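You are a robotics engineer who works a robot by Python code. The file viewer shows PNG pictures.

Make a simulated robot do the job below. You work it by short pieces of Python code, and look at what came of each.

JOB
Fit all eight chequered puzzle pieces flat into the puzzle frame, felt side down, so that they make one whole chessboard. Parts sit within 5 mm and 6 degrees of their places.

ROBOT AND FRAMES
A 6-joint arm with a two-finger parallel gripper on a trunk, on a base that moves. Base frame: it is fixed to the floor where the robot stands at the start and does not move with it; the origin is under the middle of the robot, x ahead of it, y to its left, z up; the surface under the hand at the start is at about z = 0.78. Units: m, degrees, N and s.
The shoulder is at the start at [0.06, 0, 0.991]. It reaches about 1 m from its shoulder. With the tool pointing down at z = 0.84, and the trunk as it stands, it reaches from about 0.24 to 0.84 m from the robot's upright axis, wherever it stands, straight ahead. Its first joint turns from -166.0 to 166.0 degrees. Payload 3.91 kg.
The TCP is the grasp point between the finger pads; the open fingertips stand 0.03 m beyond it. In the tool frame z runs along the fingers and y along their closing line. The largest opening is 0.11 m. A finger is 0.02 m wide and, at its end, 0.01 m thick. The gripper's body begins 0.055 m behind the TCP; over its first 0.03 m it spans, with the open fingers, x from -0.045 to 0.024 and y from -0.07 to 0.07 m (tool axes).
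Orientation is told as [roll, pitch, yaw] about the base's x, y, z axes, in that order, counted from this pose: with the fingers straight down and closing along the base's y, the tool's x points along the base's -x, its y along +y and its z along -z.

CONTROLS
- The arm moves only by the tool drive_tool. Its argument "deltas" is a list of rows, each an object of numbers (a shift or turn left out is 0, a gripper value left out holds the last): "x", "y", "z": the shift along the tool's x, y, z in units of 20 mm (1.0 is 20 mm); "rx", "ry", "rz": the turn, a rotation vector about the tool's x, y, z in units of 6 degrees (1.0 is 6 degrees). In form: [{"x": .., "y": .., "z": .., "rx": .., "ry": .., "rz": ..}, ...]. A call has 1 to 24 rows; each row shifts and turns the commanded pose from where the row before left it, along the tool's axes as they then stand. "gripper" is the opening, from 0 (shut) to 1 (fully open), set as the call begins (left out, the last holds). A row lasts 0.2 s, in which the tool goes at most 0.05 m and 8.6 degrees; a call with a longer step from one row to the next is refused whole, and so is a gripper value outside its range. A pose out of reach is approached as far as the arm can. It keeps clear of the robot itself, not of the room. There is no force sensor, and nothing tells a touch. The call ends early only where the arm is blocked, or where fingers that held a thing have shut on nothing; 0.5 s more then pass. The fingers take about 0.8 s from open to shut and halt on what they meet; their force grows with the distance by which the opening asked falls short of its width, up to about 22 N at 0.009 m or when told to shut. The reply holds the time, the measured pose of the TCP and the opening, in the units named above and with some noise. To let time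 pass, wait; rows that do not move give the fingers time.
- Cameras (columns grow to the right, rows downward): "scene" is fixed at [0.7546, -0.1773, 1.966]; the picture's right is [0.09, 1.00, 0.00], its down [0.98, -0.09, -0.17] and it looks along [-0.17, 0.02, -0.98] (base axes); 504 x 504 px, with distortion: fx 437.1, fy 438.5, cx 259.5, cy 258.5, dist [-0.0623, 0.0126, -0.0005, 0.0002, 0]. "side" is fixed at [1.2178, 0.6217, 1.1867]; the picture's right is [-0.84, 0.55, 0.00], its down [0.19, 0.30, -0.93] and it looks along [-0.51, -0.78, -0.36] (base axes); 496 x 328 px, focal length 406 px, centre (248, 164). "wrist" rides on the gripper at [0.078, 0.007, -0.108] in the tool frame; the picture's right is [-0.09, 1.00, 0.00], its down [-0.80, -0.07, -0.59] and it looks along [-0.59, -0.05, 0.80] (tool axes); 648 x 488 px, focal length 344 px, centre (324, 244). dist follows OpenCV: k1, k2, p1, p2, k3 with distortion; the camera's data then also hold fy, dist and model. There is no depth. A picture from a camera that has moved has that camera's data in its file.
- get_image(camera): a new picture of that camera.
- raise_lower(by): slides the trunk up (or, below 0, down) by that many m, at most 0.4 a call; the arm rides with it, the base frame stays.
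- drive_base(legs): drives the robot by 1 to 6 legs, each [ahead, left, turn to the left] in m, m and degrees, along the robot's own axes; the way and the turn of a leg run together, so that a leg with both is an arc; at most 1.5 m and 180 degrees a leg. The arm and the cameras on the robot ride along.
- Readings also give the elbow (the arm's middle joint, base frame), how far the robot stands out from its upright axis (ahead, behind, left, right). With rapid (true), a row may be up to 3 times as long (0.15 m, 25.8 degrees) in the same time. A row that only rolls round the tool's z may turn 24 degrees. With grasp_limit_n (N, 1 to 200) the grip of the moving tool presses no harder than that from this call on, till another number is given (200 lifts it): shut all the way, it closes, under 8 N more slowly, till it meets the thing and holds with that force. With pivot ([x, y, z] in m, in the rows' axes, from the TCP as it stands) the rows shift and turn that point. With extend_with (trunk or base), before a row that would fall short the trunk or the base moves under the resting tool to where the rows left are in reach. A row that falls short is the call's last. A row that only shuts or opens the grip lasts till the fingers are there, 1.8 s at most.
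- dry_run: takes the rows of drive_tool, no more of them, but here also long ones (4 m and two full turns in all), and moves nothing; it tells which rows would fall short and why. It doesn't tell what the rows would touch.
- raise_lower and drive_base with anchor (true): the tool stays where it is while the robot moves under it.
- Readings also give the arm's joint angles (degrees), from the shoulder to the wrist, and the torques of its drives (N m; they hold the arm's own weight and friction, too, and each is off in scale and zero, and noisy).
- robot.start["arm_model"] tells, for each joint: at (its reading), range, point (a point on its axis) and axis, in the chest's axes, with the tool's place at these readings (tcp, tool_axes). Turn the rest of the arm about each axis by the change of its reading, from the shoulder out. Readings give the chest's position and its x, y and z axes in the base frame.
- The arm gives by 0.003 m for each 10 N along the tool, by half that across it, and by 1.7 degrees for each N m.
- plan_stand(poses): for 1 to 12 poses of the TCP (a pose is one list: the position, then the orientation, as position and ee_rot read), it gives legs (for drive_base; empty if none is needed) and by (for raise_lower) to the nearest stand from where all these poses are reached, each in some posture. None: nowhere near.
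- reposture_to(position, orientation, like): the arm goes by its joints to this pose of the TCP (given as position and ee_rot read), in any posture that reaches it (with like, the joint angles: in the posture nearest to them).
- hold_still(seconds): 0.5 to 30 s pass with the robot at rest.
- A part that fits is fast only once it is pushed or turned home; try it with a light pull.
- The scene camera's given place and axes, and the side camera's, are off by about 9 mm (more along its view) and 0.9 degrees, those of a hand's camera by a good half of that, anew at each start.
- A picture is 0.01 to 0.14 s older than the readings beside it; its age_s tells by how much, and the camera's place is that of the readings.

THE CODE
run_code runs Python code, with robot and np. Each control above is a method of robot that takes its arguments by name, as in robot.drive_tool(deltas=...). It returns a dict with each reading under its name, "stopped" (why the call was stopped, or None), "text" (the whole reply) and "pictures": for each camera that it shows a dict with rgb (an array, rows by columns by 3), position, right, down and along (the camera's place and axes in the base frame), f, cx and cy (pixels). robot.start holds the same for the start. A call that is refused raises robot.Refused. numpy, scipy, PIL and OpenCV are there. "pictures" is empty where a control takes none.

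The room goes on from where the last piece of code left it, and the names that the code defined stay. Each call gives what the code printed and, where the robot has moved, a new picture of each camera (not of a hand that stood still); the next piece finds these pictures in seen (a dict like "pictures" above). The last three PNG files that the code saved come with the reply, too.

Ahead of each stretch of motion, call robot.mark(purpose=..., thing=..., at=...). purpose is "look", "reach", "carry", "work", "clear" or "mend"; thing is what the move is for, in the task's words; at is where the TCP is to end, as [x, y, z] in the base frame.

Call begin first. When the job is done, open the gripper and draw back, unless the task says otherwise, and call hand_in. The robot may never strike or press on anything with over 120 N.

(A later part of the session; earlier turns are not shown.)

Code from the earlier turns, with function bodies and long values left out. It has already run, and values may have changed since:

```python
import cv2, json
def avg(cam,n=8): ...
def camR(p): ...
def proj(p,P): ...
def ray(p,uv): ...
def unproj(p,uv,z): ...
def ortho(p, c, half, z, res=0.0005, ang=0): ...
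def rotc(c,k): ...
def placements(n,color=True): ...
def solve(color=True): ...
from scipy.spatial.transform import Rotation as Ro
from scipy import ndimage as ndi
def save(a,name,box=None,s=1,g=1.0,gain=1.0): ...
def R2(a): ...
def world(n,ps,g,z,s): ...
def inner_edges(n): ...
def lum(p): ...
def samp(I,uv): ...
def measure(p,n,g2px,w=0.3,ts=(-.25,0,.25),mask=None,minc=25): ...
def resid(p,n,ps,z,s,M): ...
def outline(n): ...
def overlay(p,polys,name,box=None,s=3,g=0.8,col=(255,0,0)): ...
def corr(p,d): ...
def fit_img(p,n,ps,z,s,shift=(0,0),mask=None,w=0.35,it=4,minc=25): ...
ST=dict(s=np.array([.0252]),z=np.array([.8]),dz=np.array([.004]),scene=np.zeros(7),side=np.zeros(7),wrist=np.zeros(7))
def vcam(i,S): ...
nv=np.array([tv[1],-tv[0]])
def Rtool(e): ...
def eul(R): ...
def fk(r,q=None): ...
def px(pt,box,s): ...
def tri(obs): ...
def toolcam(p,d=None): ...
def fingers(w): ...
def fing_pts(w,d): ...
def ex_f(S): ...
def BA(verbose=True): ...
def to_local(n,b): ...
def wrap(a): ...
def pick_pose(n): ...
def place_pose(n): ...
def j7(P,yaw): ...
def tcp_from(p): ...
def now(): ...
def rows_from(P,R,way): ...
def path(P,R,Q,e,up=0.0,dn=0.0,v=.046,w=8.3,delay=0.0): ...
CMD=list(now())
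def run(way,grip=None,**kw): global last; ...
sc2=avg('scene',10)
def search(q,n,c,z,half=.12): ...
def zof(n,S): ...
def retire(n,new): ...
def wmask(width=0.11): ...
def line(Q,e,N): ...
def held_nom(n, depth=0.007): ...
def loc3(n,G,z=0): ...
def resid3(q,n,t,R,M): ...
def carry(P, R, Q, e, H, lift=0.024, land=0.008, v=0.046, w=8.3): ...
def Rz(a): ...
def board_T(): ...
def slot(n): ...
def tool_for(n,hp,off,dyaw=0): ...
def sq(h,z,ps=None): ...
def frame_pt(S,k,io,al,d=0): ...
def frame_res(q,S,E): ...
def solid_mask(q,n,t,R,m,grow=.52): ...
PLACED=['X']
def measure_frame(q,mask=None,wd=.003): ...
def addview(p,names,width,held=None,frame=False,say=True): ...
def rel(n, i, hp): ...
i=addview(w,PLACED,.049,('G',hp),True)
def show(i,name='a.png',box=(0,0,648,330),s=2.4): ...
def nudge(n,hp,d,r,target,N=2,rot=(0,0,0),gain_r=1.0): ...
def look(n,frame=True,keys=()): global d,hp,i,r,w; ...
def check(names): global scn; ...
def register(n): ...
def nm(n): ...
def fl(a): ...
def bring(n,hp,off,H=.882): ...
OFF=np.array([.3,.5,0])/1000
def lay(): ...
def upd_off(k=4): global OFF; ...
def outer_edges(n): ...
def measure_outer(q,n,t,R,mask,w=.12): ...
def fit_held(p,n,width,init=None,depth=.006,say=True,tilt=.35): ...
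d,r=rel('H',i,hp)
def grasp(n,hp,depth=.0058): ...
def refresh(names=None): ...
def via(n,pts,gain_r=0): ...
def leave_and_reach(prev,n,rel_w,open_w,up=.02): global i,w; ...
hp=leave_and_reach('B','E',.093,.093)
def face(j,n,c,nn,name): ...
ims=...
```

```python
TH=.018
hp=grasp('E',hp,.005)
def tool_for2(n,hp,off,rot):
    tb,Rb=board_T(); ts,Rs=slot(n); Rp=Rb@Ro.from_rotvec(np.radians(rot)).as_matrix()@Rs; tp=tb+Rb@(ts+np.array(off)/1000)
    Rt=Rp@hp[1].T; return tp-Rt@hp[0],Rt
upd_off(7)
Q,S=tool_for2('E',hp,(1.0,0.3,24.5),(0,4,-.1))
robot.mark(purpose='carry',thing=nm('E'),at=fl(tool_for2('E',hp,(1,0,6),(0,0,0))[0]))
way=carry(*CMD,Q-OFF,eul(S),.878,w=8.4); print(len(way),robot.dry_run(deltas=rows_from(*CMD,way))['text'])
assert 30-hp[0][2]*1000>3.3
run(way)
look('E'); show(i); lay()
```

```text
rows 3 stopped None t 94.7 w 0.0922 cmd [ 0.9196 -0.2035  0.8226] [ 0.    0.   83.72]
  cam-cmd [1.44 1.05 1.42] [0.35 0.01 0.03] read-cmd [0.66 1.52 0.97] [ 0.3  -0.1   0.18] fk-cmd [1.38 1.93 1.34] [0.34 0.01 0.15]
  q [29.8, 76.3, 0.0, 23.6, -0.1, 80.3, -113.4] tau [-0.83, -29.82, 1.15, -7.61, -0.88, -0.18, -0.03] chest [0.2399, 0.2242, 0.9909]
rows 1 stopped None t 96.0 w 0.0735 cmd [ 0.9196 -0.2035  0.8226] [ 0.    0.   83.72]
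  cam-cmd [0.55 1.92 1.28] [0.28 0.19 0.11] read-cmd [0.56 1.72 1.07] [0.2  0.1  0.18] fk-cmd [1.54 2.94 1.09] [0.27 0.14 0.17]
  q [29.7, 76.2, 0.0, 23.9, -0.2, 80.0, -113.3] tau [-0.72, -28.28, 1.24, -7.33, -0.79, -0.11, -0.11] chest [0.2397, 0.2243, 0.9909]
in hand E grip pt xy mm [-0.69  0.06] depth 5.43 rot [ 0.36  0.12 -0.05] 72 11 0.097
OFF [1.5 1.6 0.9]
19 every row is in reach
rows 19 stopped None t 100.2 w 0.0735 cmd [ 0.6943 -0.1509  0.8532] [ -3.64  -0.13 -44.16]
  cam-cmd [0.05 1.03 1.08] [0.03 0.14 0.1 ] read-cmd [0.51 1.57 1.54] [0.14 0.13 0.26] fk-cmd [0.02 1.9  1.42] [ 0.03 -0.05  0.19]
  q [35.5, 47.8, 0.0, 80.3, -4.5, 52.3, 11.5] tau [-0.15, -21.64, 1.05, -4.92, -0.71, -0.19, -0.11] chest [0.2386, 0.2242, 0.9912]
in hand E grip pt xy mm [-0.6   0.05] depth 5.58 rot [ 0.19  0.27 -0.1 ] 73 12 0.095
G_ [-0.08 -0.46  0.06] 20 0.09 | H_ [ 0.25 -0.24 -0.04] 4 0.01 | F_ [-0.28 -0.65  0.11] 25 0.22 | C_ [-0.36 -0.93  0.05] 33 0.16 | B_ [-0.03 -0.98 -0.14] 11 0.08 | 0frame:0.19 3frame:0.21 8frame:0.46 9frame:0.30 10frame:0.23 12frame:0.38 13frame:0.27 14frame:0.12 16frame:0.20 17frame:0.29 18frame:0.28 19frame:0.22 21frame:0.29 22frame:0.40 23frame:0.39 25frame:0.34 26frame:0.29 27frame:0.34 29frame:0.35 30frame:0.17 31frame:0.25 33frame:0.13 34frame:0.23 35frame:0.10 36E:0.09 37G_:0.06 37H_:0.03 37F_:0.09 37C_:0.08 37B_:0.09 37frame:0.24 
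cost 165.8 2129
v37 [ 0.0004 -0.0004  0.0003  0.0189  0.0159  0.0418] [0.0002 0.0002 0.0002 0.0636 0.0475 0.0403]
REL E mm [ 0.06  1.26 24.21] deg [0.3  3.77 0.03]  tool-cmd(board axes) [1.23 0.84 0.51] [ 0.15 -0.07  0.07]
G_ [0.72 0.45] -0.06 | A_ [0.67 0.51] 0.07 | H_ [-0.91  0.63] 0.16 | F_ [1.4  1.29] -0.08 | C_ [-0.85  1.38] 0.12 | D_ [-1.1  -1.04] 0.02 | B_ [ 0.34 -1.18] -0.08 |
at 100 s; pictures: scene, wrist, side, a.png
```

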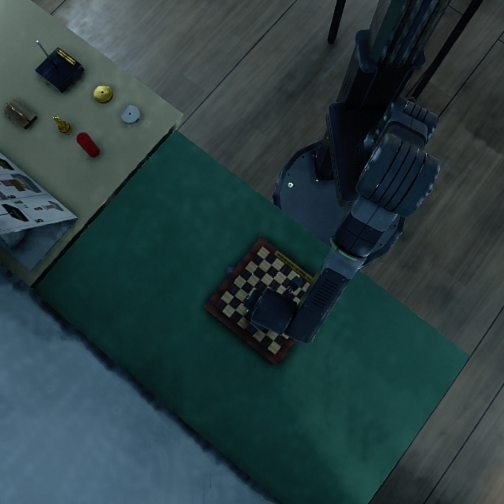

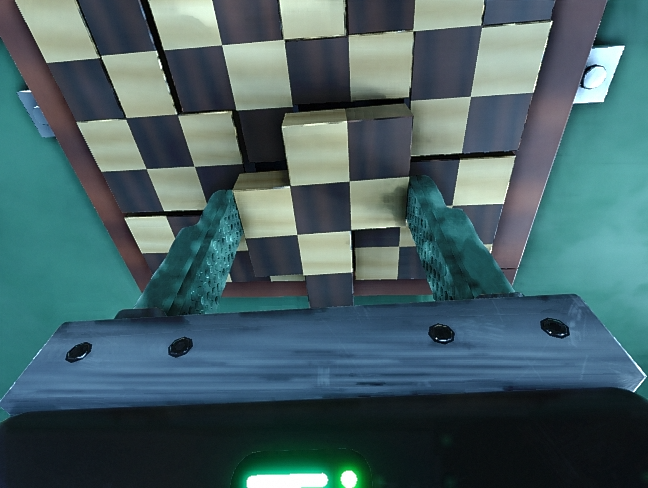

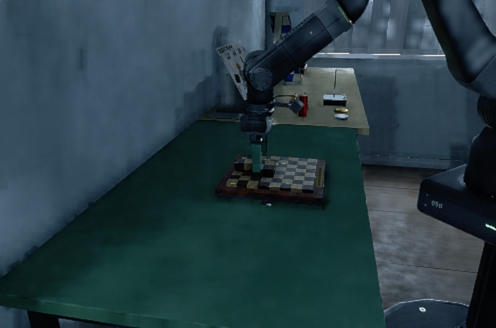

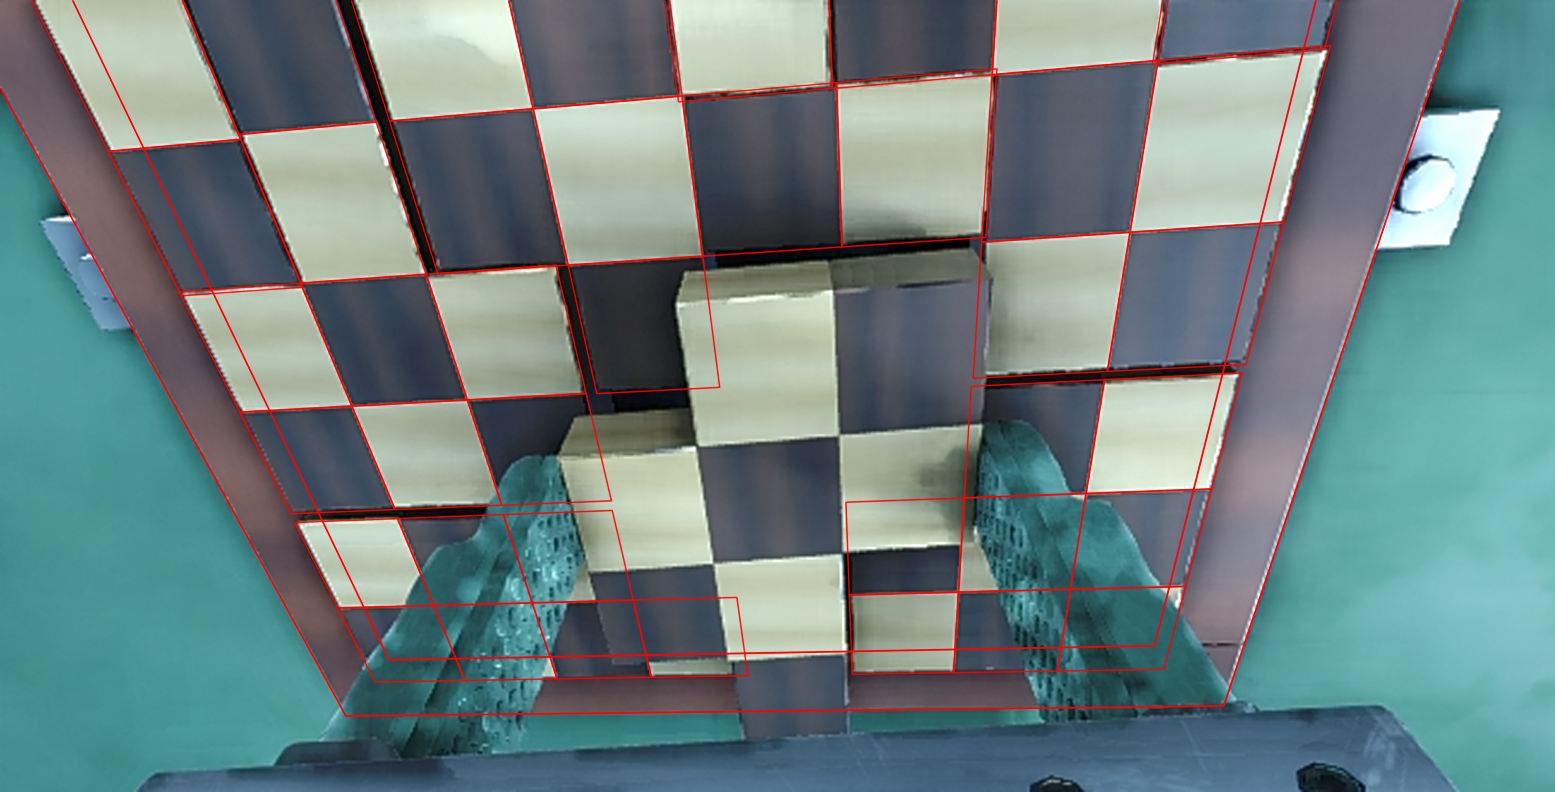

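```python
run(via('E',[(0.7,0.3,20.5),(1.3,0.2,18.8),(3.1,0.2,18.6)]))
refresh(['B_','G_']); look('E'); lay()
```

```text
rows 3 stopped None t 101.4 w 0.0735 cmd [ 0.6972 -0.1494  0.8475] [ -3.64  -0.13 -44.16]
  cam-cmd [0.65 1.07 0.41] [-0.12  0.16  0.17] read-cmd [0.54 2.32 1.76] [-0.06  0.13  0.26] fk-cmd [-0.26  1.56  2.41] [-0.04  0.01  0.26]
  q [35.2, 48.4, 0.0, 80.1, -4.6, 52.0, 11.8] tau [-2.12, -20.91, 1.22, -5.9, -0.48, -0.31, -0.06] chest [0.2383, 0.2242, 0.9912]
in hand E grip pt xy mm [-0.6   0.05] depth 5.64 rot [ 0.15  0.28 -0.12] 77 16 0.088
G_ [ 0.26 -0.47  0.22] 20 0.28 | H_ [ 0.43 -0.41  0.08] 4 0.06 | F_ [ 0.72 -0.08  0.03] 25 0.31 | C_ [0.87 0.33 0.03] 34 0.3 | B_ [0.14 0.36 0.19] 12 0.13 | 0frame:0.19 3frame:0.21 8frame:0.46 9frame:0.30 10frame:0.22 12frame:0.39 13frame:0.25 14frame:0.11 16frame:0.20 17frame:0.29 18frame:0.28 19frame:0.22 21frame:0.29 22frame:0.40 23frame:0.40 25frame:0.34 26frame:0.29 27frame:0.34 29frame:0.36 30frame:0.17 31frame:0.25 33frame:0.12 34frame:0.23 35frame:0.11 37H_:0.03 37F_:0.09 37C_:0.08 37B_6:0.09 37G_6:0.06 37frame:0.24 38G_:0.08 38H_:0.07 38F_:0.07 38C_:0.08 38B_:0.10 38frame:0.20 
cost 172.1 2247
v38 [-0.0003  0.0001 -0.0012  0.026   0.0152  0.0174] [0.0002 0.0002 0.0002 0.065  0.0457 0.0475]
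REL E mm [ 2.81  0.29 19.6 ] deg [0.33 3.89 0.15]  tool-cmd(board axes) [1.02 0.92 1.41] [0.18 0.09 0.17]
G_ [0.72 0.42] 0.05 | A_ [0.67 0.5 ] 0.07 | H_ [-0.92  0.63] 0.18 | F_ [1.41 1.28] -0.08 | C_ [-0.85  1.37] 0.12 | D_ [-1.09 -1.04] 0.02 | B_ [ 0.71 -1.22] -0.07 |
at 101 s; pictures: scene, wrist, side
```

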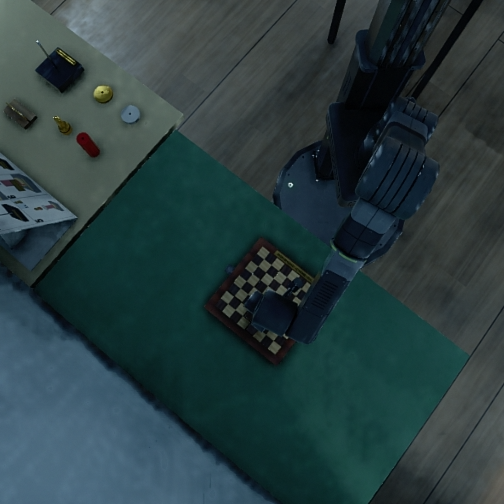

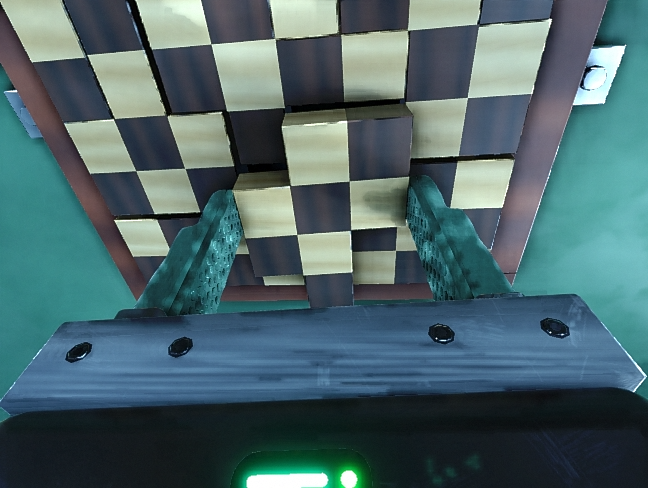

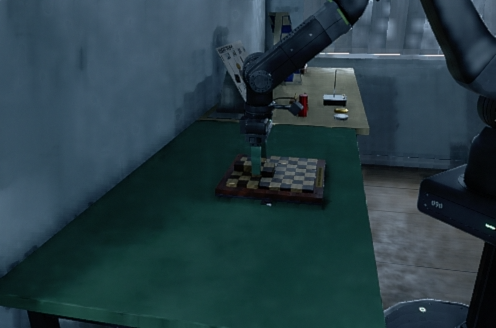

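```python
def via2(n,pts): return [nudge(n,hp,d,r,p[:3],1,rot=(0,p[3],0),gain_r=np.array([0,1.,0]))[0] for p in pts]
run(via2('E',[(2.8,0.3,17,3.6),(2.3,0.3,14.8,2.4)]))
refresh(['F_']); look('E'); lay()
```

```text
rows 2 stopped None t 102.1 w 0.0735 cmd [ 0.6964 -0.1502  0.8428] [ -2.15  -0.12 -44.16]
  cam-cmd [0.57 0.54 1.44] [-0.23  0.03  0.14] read-cmd [0.94 0.23 1.93] [-0.05  0.02  0.16] fk-cmd [0.3  1.99 2.19] [-0.21 -0.02  0.19]
  q [35.7, 48.8, 0.0, 80.0, -3.0, 51.4, 10.4] tau [-2.77, -20.61, 1.04, -5.3, -0.23, -0.28, -0.06] chest [0.2382, 0.224, 0.9912]
in hand E grip pt xy mm [-0.56  0.03] depth 5.65 rot [ 0.18  0.29 -0.12] 74 13 0.086
G_ [-0.09 -0.44  0.14] 20 0.13 | H_ [ 0.29 -0.28  0.05] 4 0.04 | F_ [ 0.09 -0.39  0.04] 25 0.12 | C_ [ 0.21 -0.24  0.09] 34 0.15 | B_ [-0.18 -0.21  0.16] 13 0.07 | 0frame:0.19 3frame:0.21 8frame:0.46 9frame:0.30 10frame:0.22 12frame:0.39 13frame:0.24 14frame:0.11 16frame:0.20 17frame:0.29 18frame:0.28 19frame:0.22 21frame:0.29 22frame:0.40 23frame:0.39 25frame:0.35 26frame:0.29 27frame:0.34 29frame:0.36 30frame:0.17 31frame:0.25 33frame:0.13 34frame:0.23 35frame:0.10 37frame:0.24 38G_:0.09 38H_:0.06 38C_:0.08 38B_:0.11 38F_7:0.07 38frame:0.19 39G_:0.07 39H_:0.05 39F_:0.08 39C_:0.08 39B_:0.09 39frame:0.19 
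cost 176.4 2360
v39 [ 0.0002 -0.0001 -0.0005 -0.0005 -0.0156  0.0453] [0.0002 0.0002 0.0002 0.0636 0.0495 0.0415]
REL E mm [ 2.18 -0.35 15.21] deg [0.2  2.55 0.07]  tool-cmd(board axes) [0.99 0.3  1.82] [0.03 0.22 0.09]
G_ [0.72 0.42] 0.08 | A_ [0.67 0.5 ] 0.07 | H_ [-0.92  0.61] 0.19 | F_ [1.37 1.27] -0.09 | C_ [-0.86  1.36] 0.13 | D_ [-1.09 -1.05] 0.02 | B_ [ 0.72 -1.21] -0.01 |
at 102 s; pictures: scene, wrist, side
```

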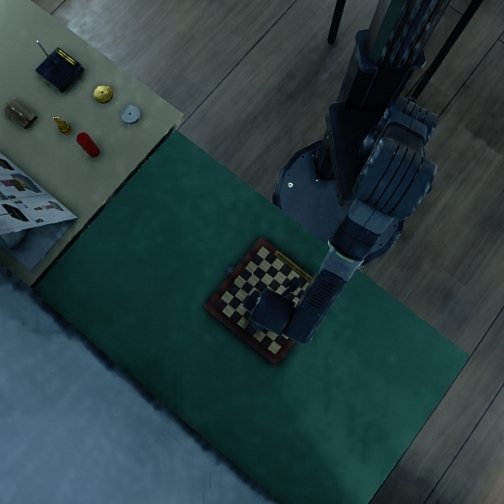

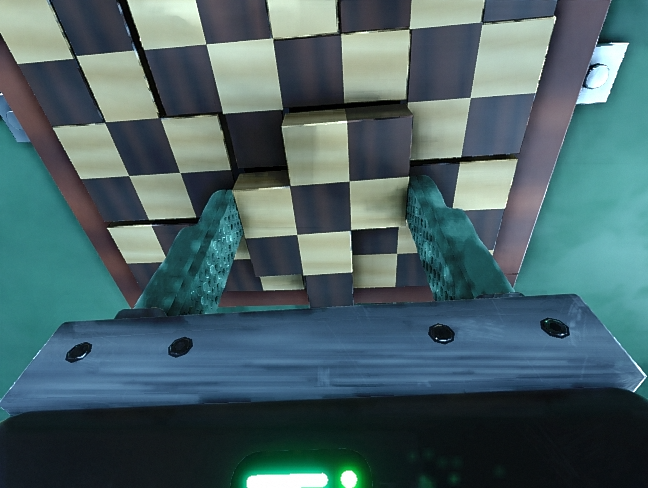

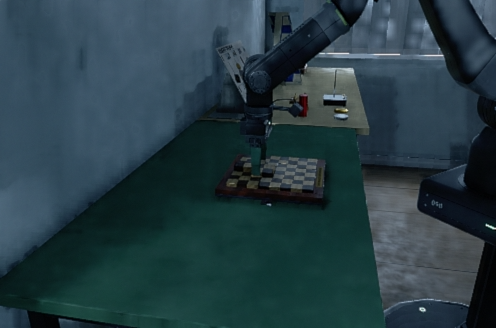

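```python
run(via2('E',[(1.2,0.6,13.3,0.5),(0.6,0.7,10,0.0),(0.4,0.5,7.0,0.0)]))
refresh(['F_']); look('E'); lay()
```

```text
rows 3 stopped None t 103.0 w 0.0735 cmd [ 0.6938 -0.1517  0.8346] [  0.4   -0.12 -44.17]
  cam-cmd [1.3  2.19 2.51] [-0.25  0.19  0.08] read-cmd [1.24 2.6  1.22] [-0.3   0.22  0.07] fk-cmd [0.46 2.73 2.53] [-0.28  0.19  0.11]
  q [36.9, 49.4, 0.0, 79.8, 0.2, 50.8, 7.3] tau [-1.26, -21.19, 1.16, -5.21, -0.56, -0.14, -0.13] chest [0.2385, 0.2242, 0.9912]
in hand E grip pt xy mm [-0.51  0.05] depth 5.73 rot [ 0.18  0.32 -0.12] 78 17 0.17
G_ [0.48 0.54 0.  ] 20 0.19 | F_ [ 0.1   0.2  -0.07] 24 0.29 | C_ [ 0.   -0.01  0.06] 32 0.18 | B_ [ 0.87  0.06 -0.12] 13 0.12 | 0frame:0.19 3frame:0.21 8frame:0.46 9frame:0.30 10frame:0.22 12frame:0.39 13frame:0.25 14frame:0.11 16frame:0.20 17frame:0.29 18frame:0.28 19frame:0.22 21frame:0.29 22frame:0.40 23frame:0.40 25frame:0.35 26frame:0.29 27frame:0.34 29frame:0.36 30frame:0.17 31frame:0.25 33frame:0.12 34frame:0.23 35frame:0.11 37frame:0.24 38frame:0.19 39G_:0.06 39H_:0.05 39C_:0.08 39B_:0.08 39F_8:0.08 39frame:0.19 40G_:0.07 40F_:0.07 40C_:0.08 40B_:0.10 40frame:0.12 
cost 180.9 2466
v40 [-0.0003 -0.0002  0.0007  0.0168 -0.0336 -0.0199] [0.0002 0.0002 0.0001 0.0602 0.048  0.0378]
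REL E mm [1.5  0.72 7.02] deg [0.41 0.07 0.05]  tool-cmd(board axes) [2.09 0.4  1.79] [0.21 0.29 0.08]
G_ [0.74 0.42] 0.1 | A_ [0.67 0.5 ] 0.07 | H_ [-0.92  0.61] 0.18 | F_ [1.34 1.27] -0.1 | C_ [-0.84  1.36] 0.13 | D_ [-1.08 -1.05] 0.02 | B_ [ 0.73 -1.24] -0.01 |
at 103 s; pictures: scene, wrist, side
```

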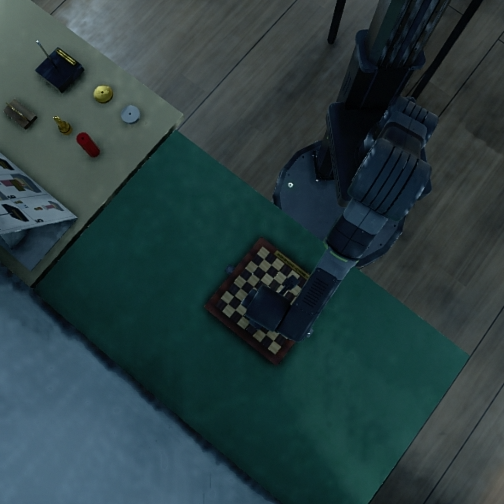

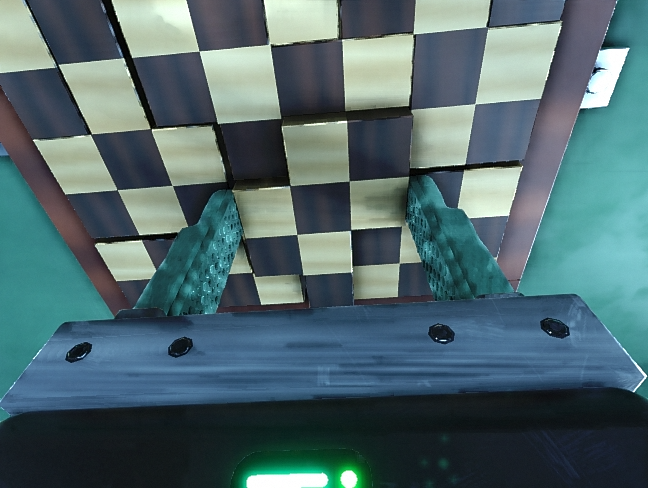

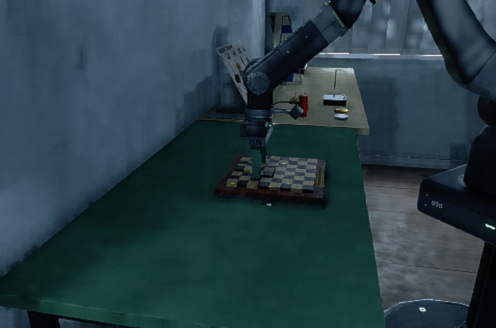

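```python
robot.mark(purpose='clear',thing=nm('E'),at=fl(CMD[0]))
run([tuple(CMD)],grip=.084)
w=avg('wrist',6); hp0=hp
hp=fit_held(w,'E',.084,(hp[0]+[0,0,.007],hp[1]),tilt=3)
refresh(['F_','B_','C_']); i=addview(w,PLACED,.084,('E',hp),True); BA(['v%d'%i]); d,r=rel('E',i,hp); lay()
save(w['rgb'],'a.png',(0,0,648,330),2.4,.8)
```

```text
rows 1 stopped None t 103.8 w 0.0838 cmd [ 0.6938 -0.1517  0.8346] [  0.4   -0.12 -44.17]
  cam-cmd [1.21 2.5  2.51] [-0.26  0.26  0.1 ] read-cmd [1.14 2.9  1.32] [-0.3   0.22  0.07] fk-cmd [0.79 2.49 3.  ] [-0.29  0.18  0.1 ]
  q [36.9, 49.4, 0.0, 79.7, 0.2, 50.9, 7.3] tau [-0.46, -21.06, 1.03, -5.08, -0.51, -0.03, -0.16] chest [0.2385, 0.2243, 0.9912]
in hand E grip pt xy mm [-0.75 -0.32] depth -1.23 rot [ 0.33 -0.15  0.18] 83 20 0.242
G_ [0.4  0.52 0.03] 21 0.17 | F_ [ 0.09  0.28 -0.06] 24 0.25 | C_ [-0.18 -0.15  0.02] 29 0.18 | D_ [ 0.4  -0.15  0.1 ] 6 0.04 | B_ [0.67 0.12 0.02] 14 0.06 | 0frame:0.19 3frame:0.21 8frame:0.46 9frame:0.29 10frame:0.22 12frame:0.39 13frame:0.25 14frame:0.11 16frame:0.20 17frame:0.29 18frame:0.28 19frame:0.22 21frame:0.29 22frame:0.40 23frame:0.40 25frame:0.35 26frame:0.29 27frame:0.34 29frame:0.35 30frame:0.17 31frame:0.25 33frame:0.13 34frame:0.23 35frame:0.11 37frame:0.24 38frame:0.19 39frame:0.18 40G_:0.07 40F_9:0.07 40B_9:0.10 40C_9:0.08 40frame:0.12 41G_:0.06 41F_:0.07 41C_:0.08 41D_:0.05 41B_:0.06 41frame:0.09 
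cost 184.5 2582
v41 [-0.0003 -0.0002  0.0006  0.0043 -0.0314 -0.009 ] [0.0002 0.0002 0.0002 0.0654 0.0521 0.0456]
REL E mm [1.32 0.79 0.14] deg [ 0.    0.22 -0.24]  tool-cmd(board axes) [2.25 0.67 1.88] [0.27 0.29 0.09]
G_ [0.74 0.44] 0.11 | A_ [0.68 0.5 ] 0.08 | H_ [-0.92  0.62] 0.19 | F_ [1.35 1.29] -0.1 | C_ [-1.09  1.36] 0.08 | D_ [-1.08 -1.04] 0.02 | B_ [ 0.74 -1.27] 0.01 |
at 104 s; pictures: scene, wrist, side, a.png
```

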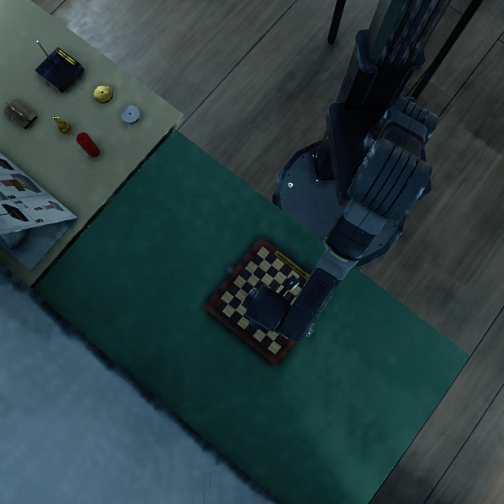

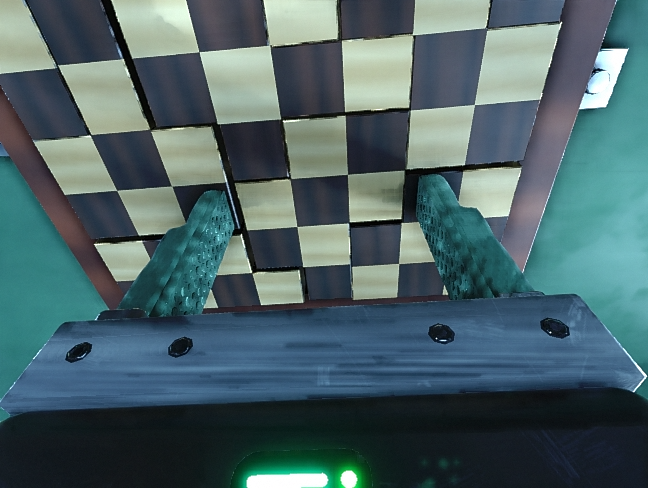

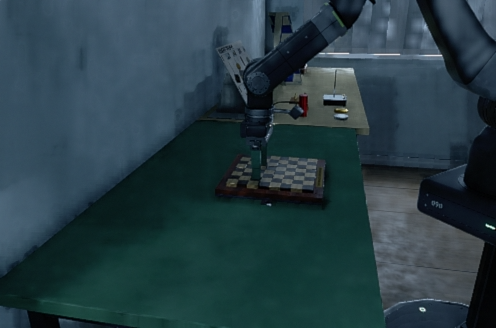

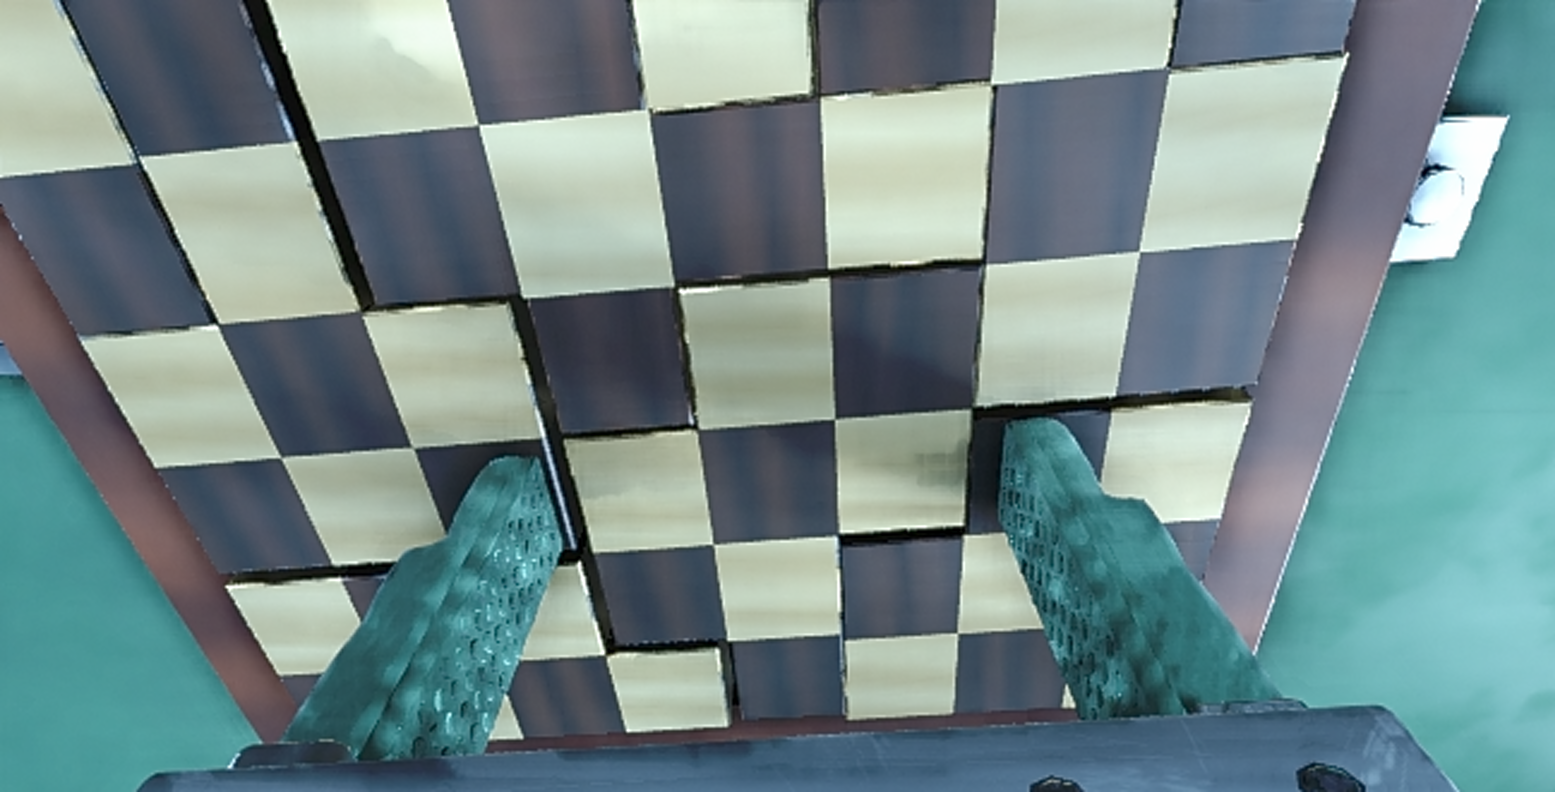

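```python
register('E')
Q=CMD[0]+np.r_[-nv*.18,.17]
robot.mark(purpose='clear',thing='puzzle frame',at=fl(Q))
run(path(*CMD,Q,[0,0,-44.2],up=.10,dn=-.02,delay=.12),grip=.11)
w=avg('wrist',6); refresh(); i=addview(w,PLACED,.11,None,False); BA(False); print(); lay()
check(PLACED)
s_=avg('side',8)
save(ortho(corr(scn,ST['scene']),ST['X'][:2],.15,zof('X',ST),.0004,ST['X'][2]),'a.png',g=.7)
save(s_['rgb'],'b.png',(205,140,340,220),9,.6)
save(np.hstack([sc2['rgb'][:300,:200],scn['rgb'][:300,:200]]),'c.png',s=3,g=.7)
```

```text
rows 8 stopped None t 106.0 w 0.1096 cmd [ 0.5643 -0.0267  1.0046] [  0.    0.  -44.2]
  cam-cmd [1.21 1.13 2.01] [-0.07  0.16  0.06] read-cmd [2.12 2.35 2.42] [-0.3  0.   0.2] fk-cmd [2.29 2.26 1.81] [-0.23  0.05  0.15]
  q [33.1, 15.0, 0.0, 102.0, -0.2, 63.1, 11.3] tau [-0.07, -9.38, 0.99, -6.44, -0.68, -0.04, -0.12] chest [0.239, 0.225, 0.9907]
X [ 0.08 -0.51  0.03] 20 0.09 | G_ [-0.3  -0.33 -0.08] 24 0.08 | A_ [-0.29 -0.13 -0.12] 32 0.09 | H_ [-0.29 -0.11 -0.19] 36 0.09 | F_ [-0.26 -0.2   0.03] 28 0.09 | C_ [-0.38  0.07 -0.16] 36 0.09 | D_ [-0.48  0.06  0.01] 29 0.09 | B_ [-0.34 -0.21 -0.03] 38 0.1 | E_ [-0.36 -0.24  0.02] 36 0.1 | 
G_ [0.68 0.68] 0.08 | A_ [0.69 0.88] 0.01 | H_ [-0.95  0.93] 0.06 | F_ [1.36 1.53] -0.01 | C_ [-1.   1.8] -0.02 | D_ [-1.   -0.58] 0.08 | B_ [ 0.78 -0.96] 0.03 | E_ [1.28 1.06] -0.18 | 
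X [-0.4 -0.  -0.3] 15 0.04 ok | G_ [0.1 0.1 0.2] 18 0.04 ok | A_ [-0.1  0.1 -0.2] 24 0.03 ok | H_ [ 0.1 -0.   0.3] 27 0.04 ok | F_ [-0.   0.1  0. ] 21 0.05 ok | C_ [ 0.  -0.1  0.2] 27 0.05 ok | D_ [ 0.3 -0.1 -0.2] 24 0.03 ok | B_ [ 0.   0.  -0.2] 30 0.05 ok | E_ [0.1 0.1 0.3] 27 0.05 ok |
at 106 s; pictures: scene, wrist, side, a.png, b.png, c.png
```

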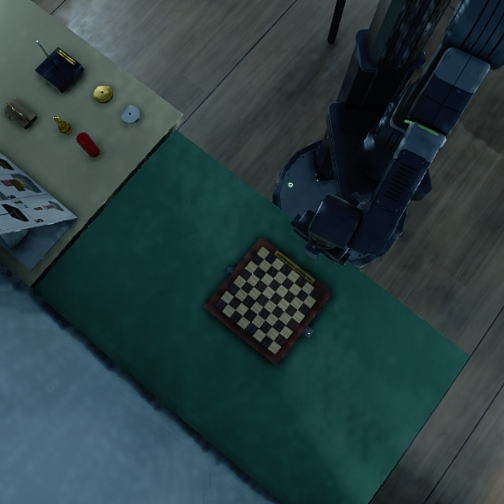

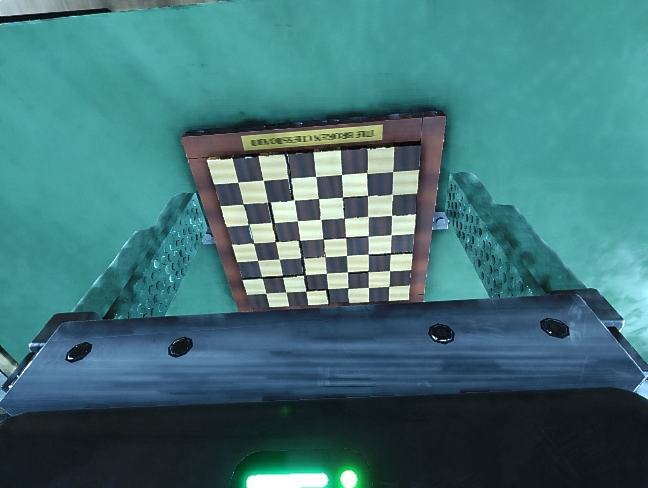

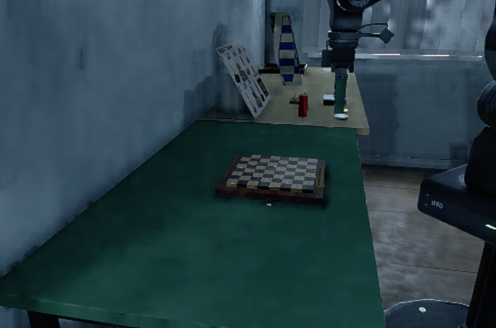

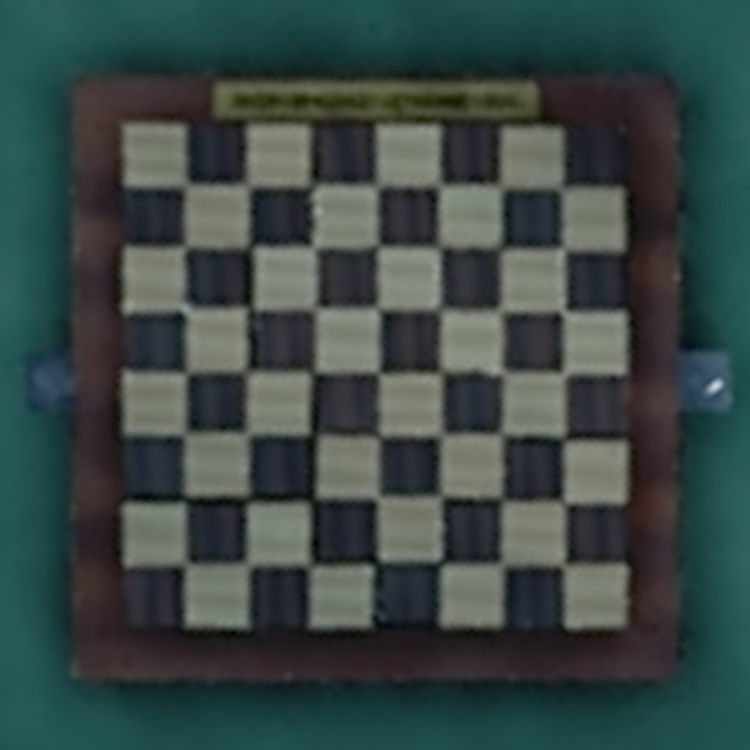

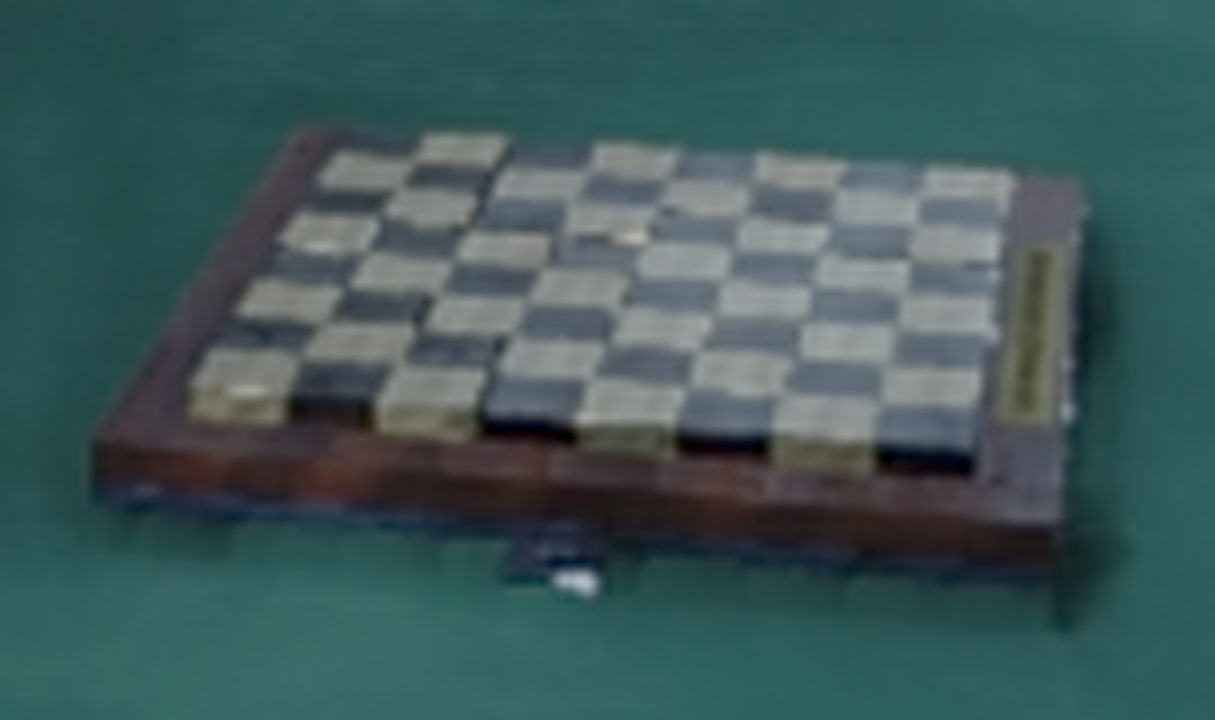

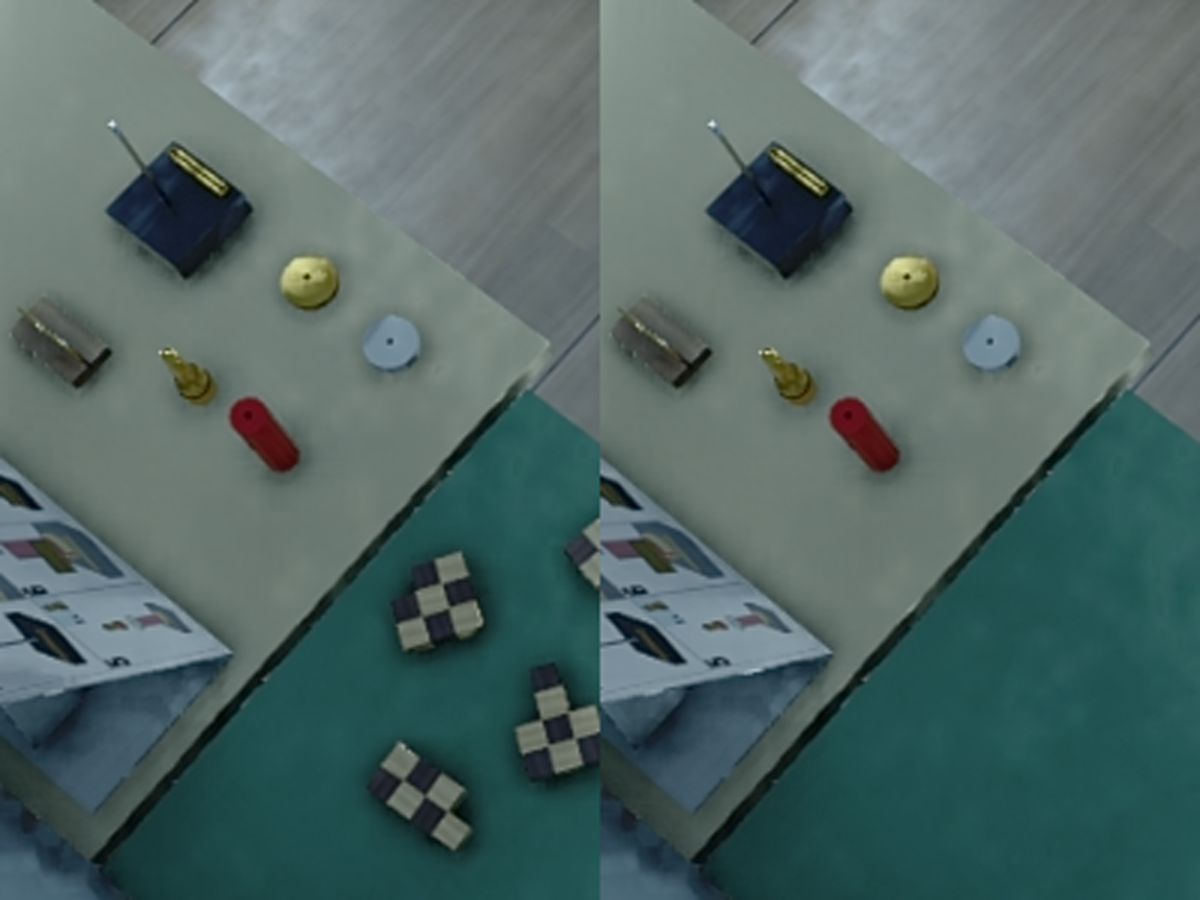

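Request:
hand_in()

```text
Handed in.
```

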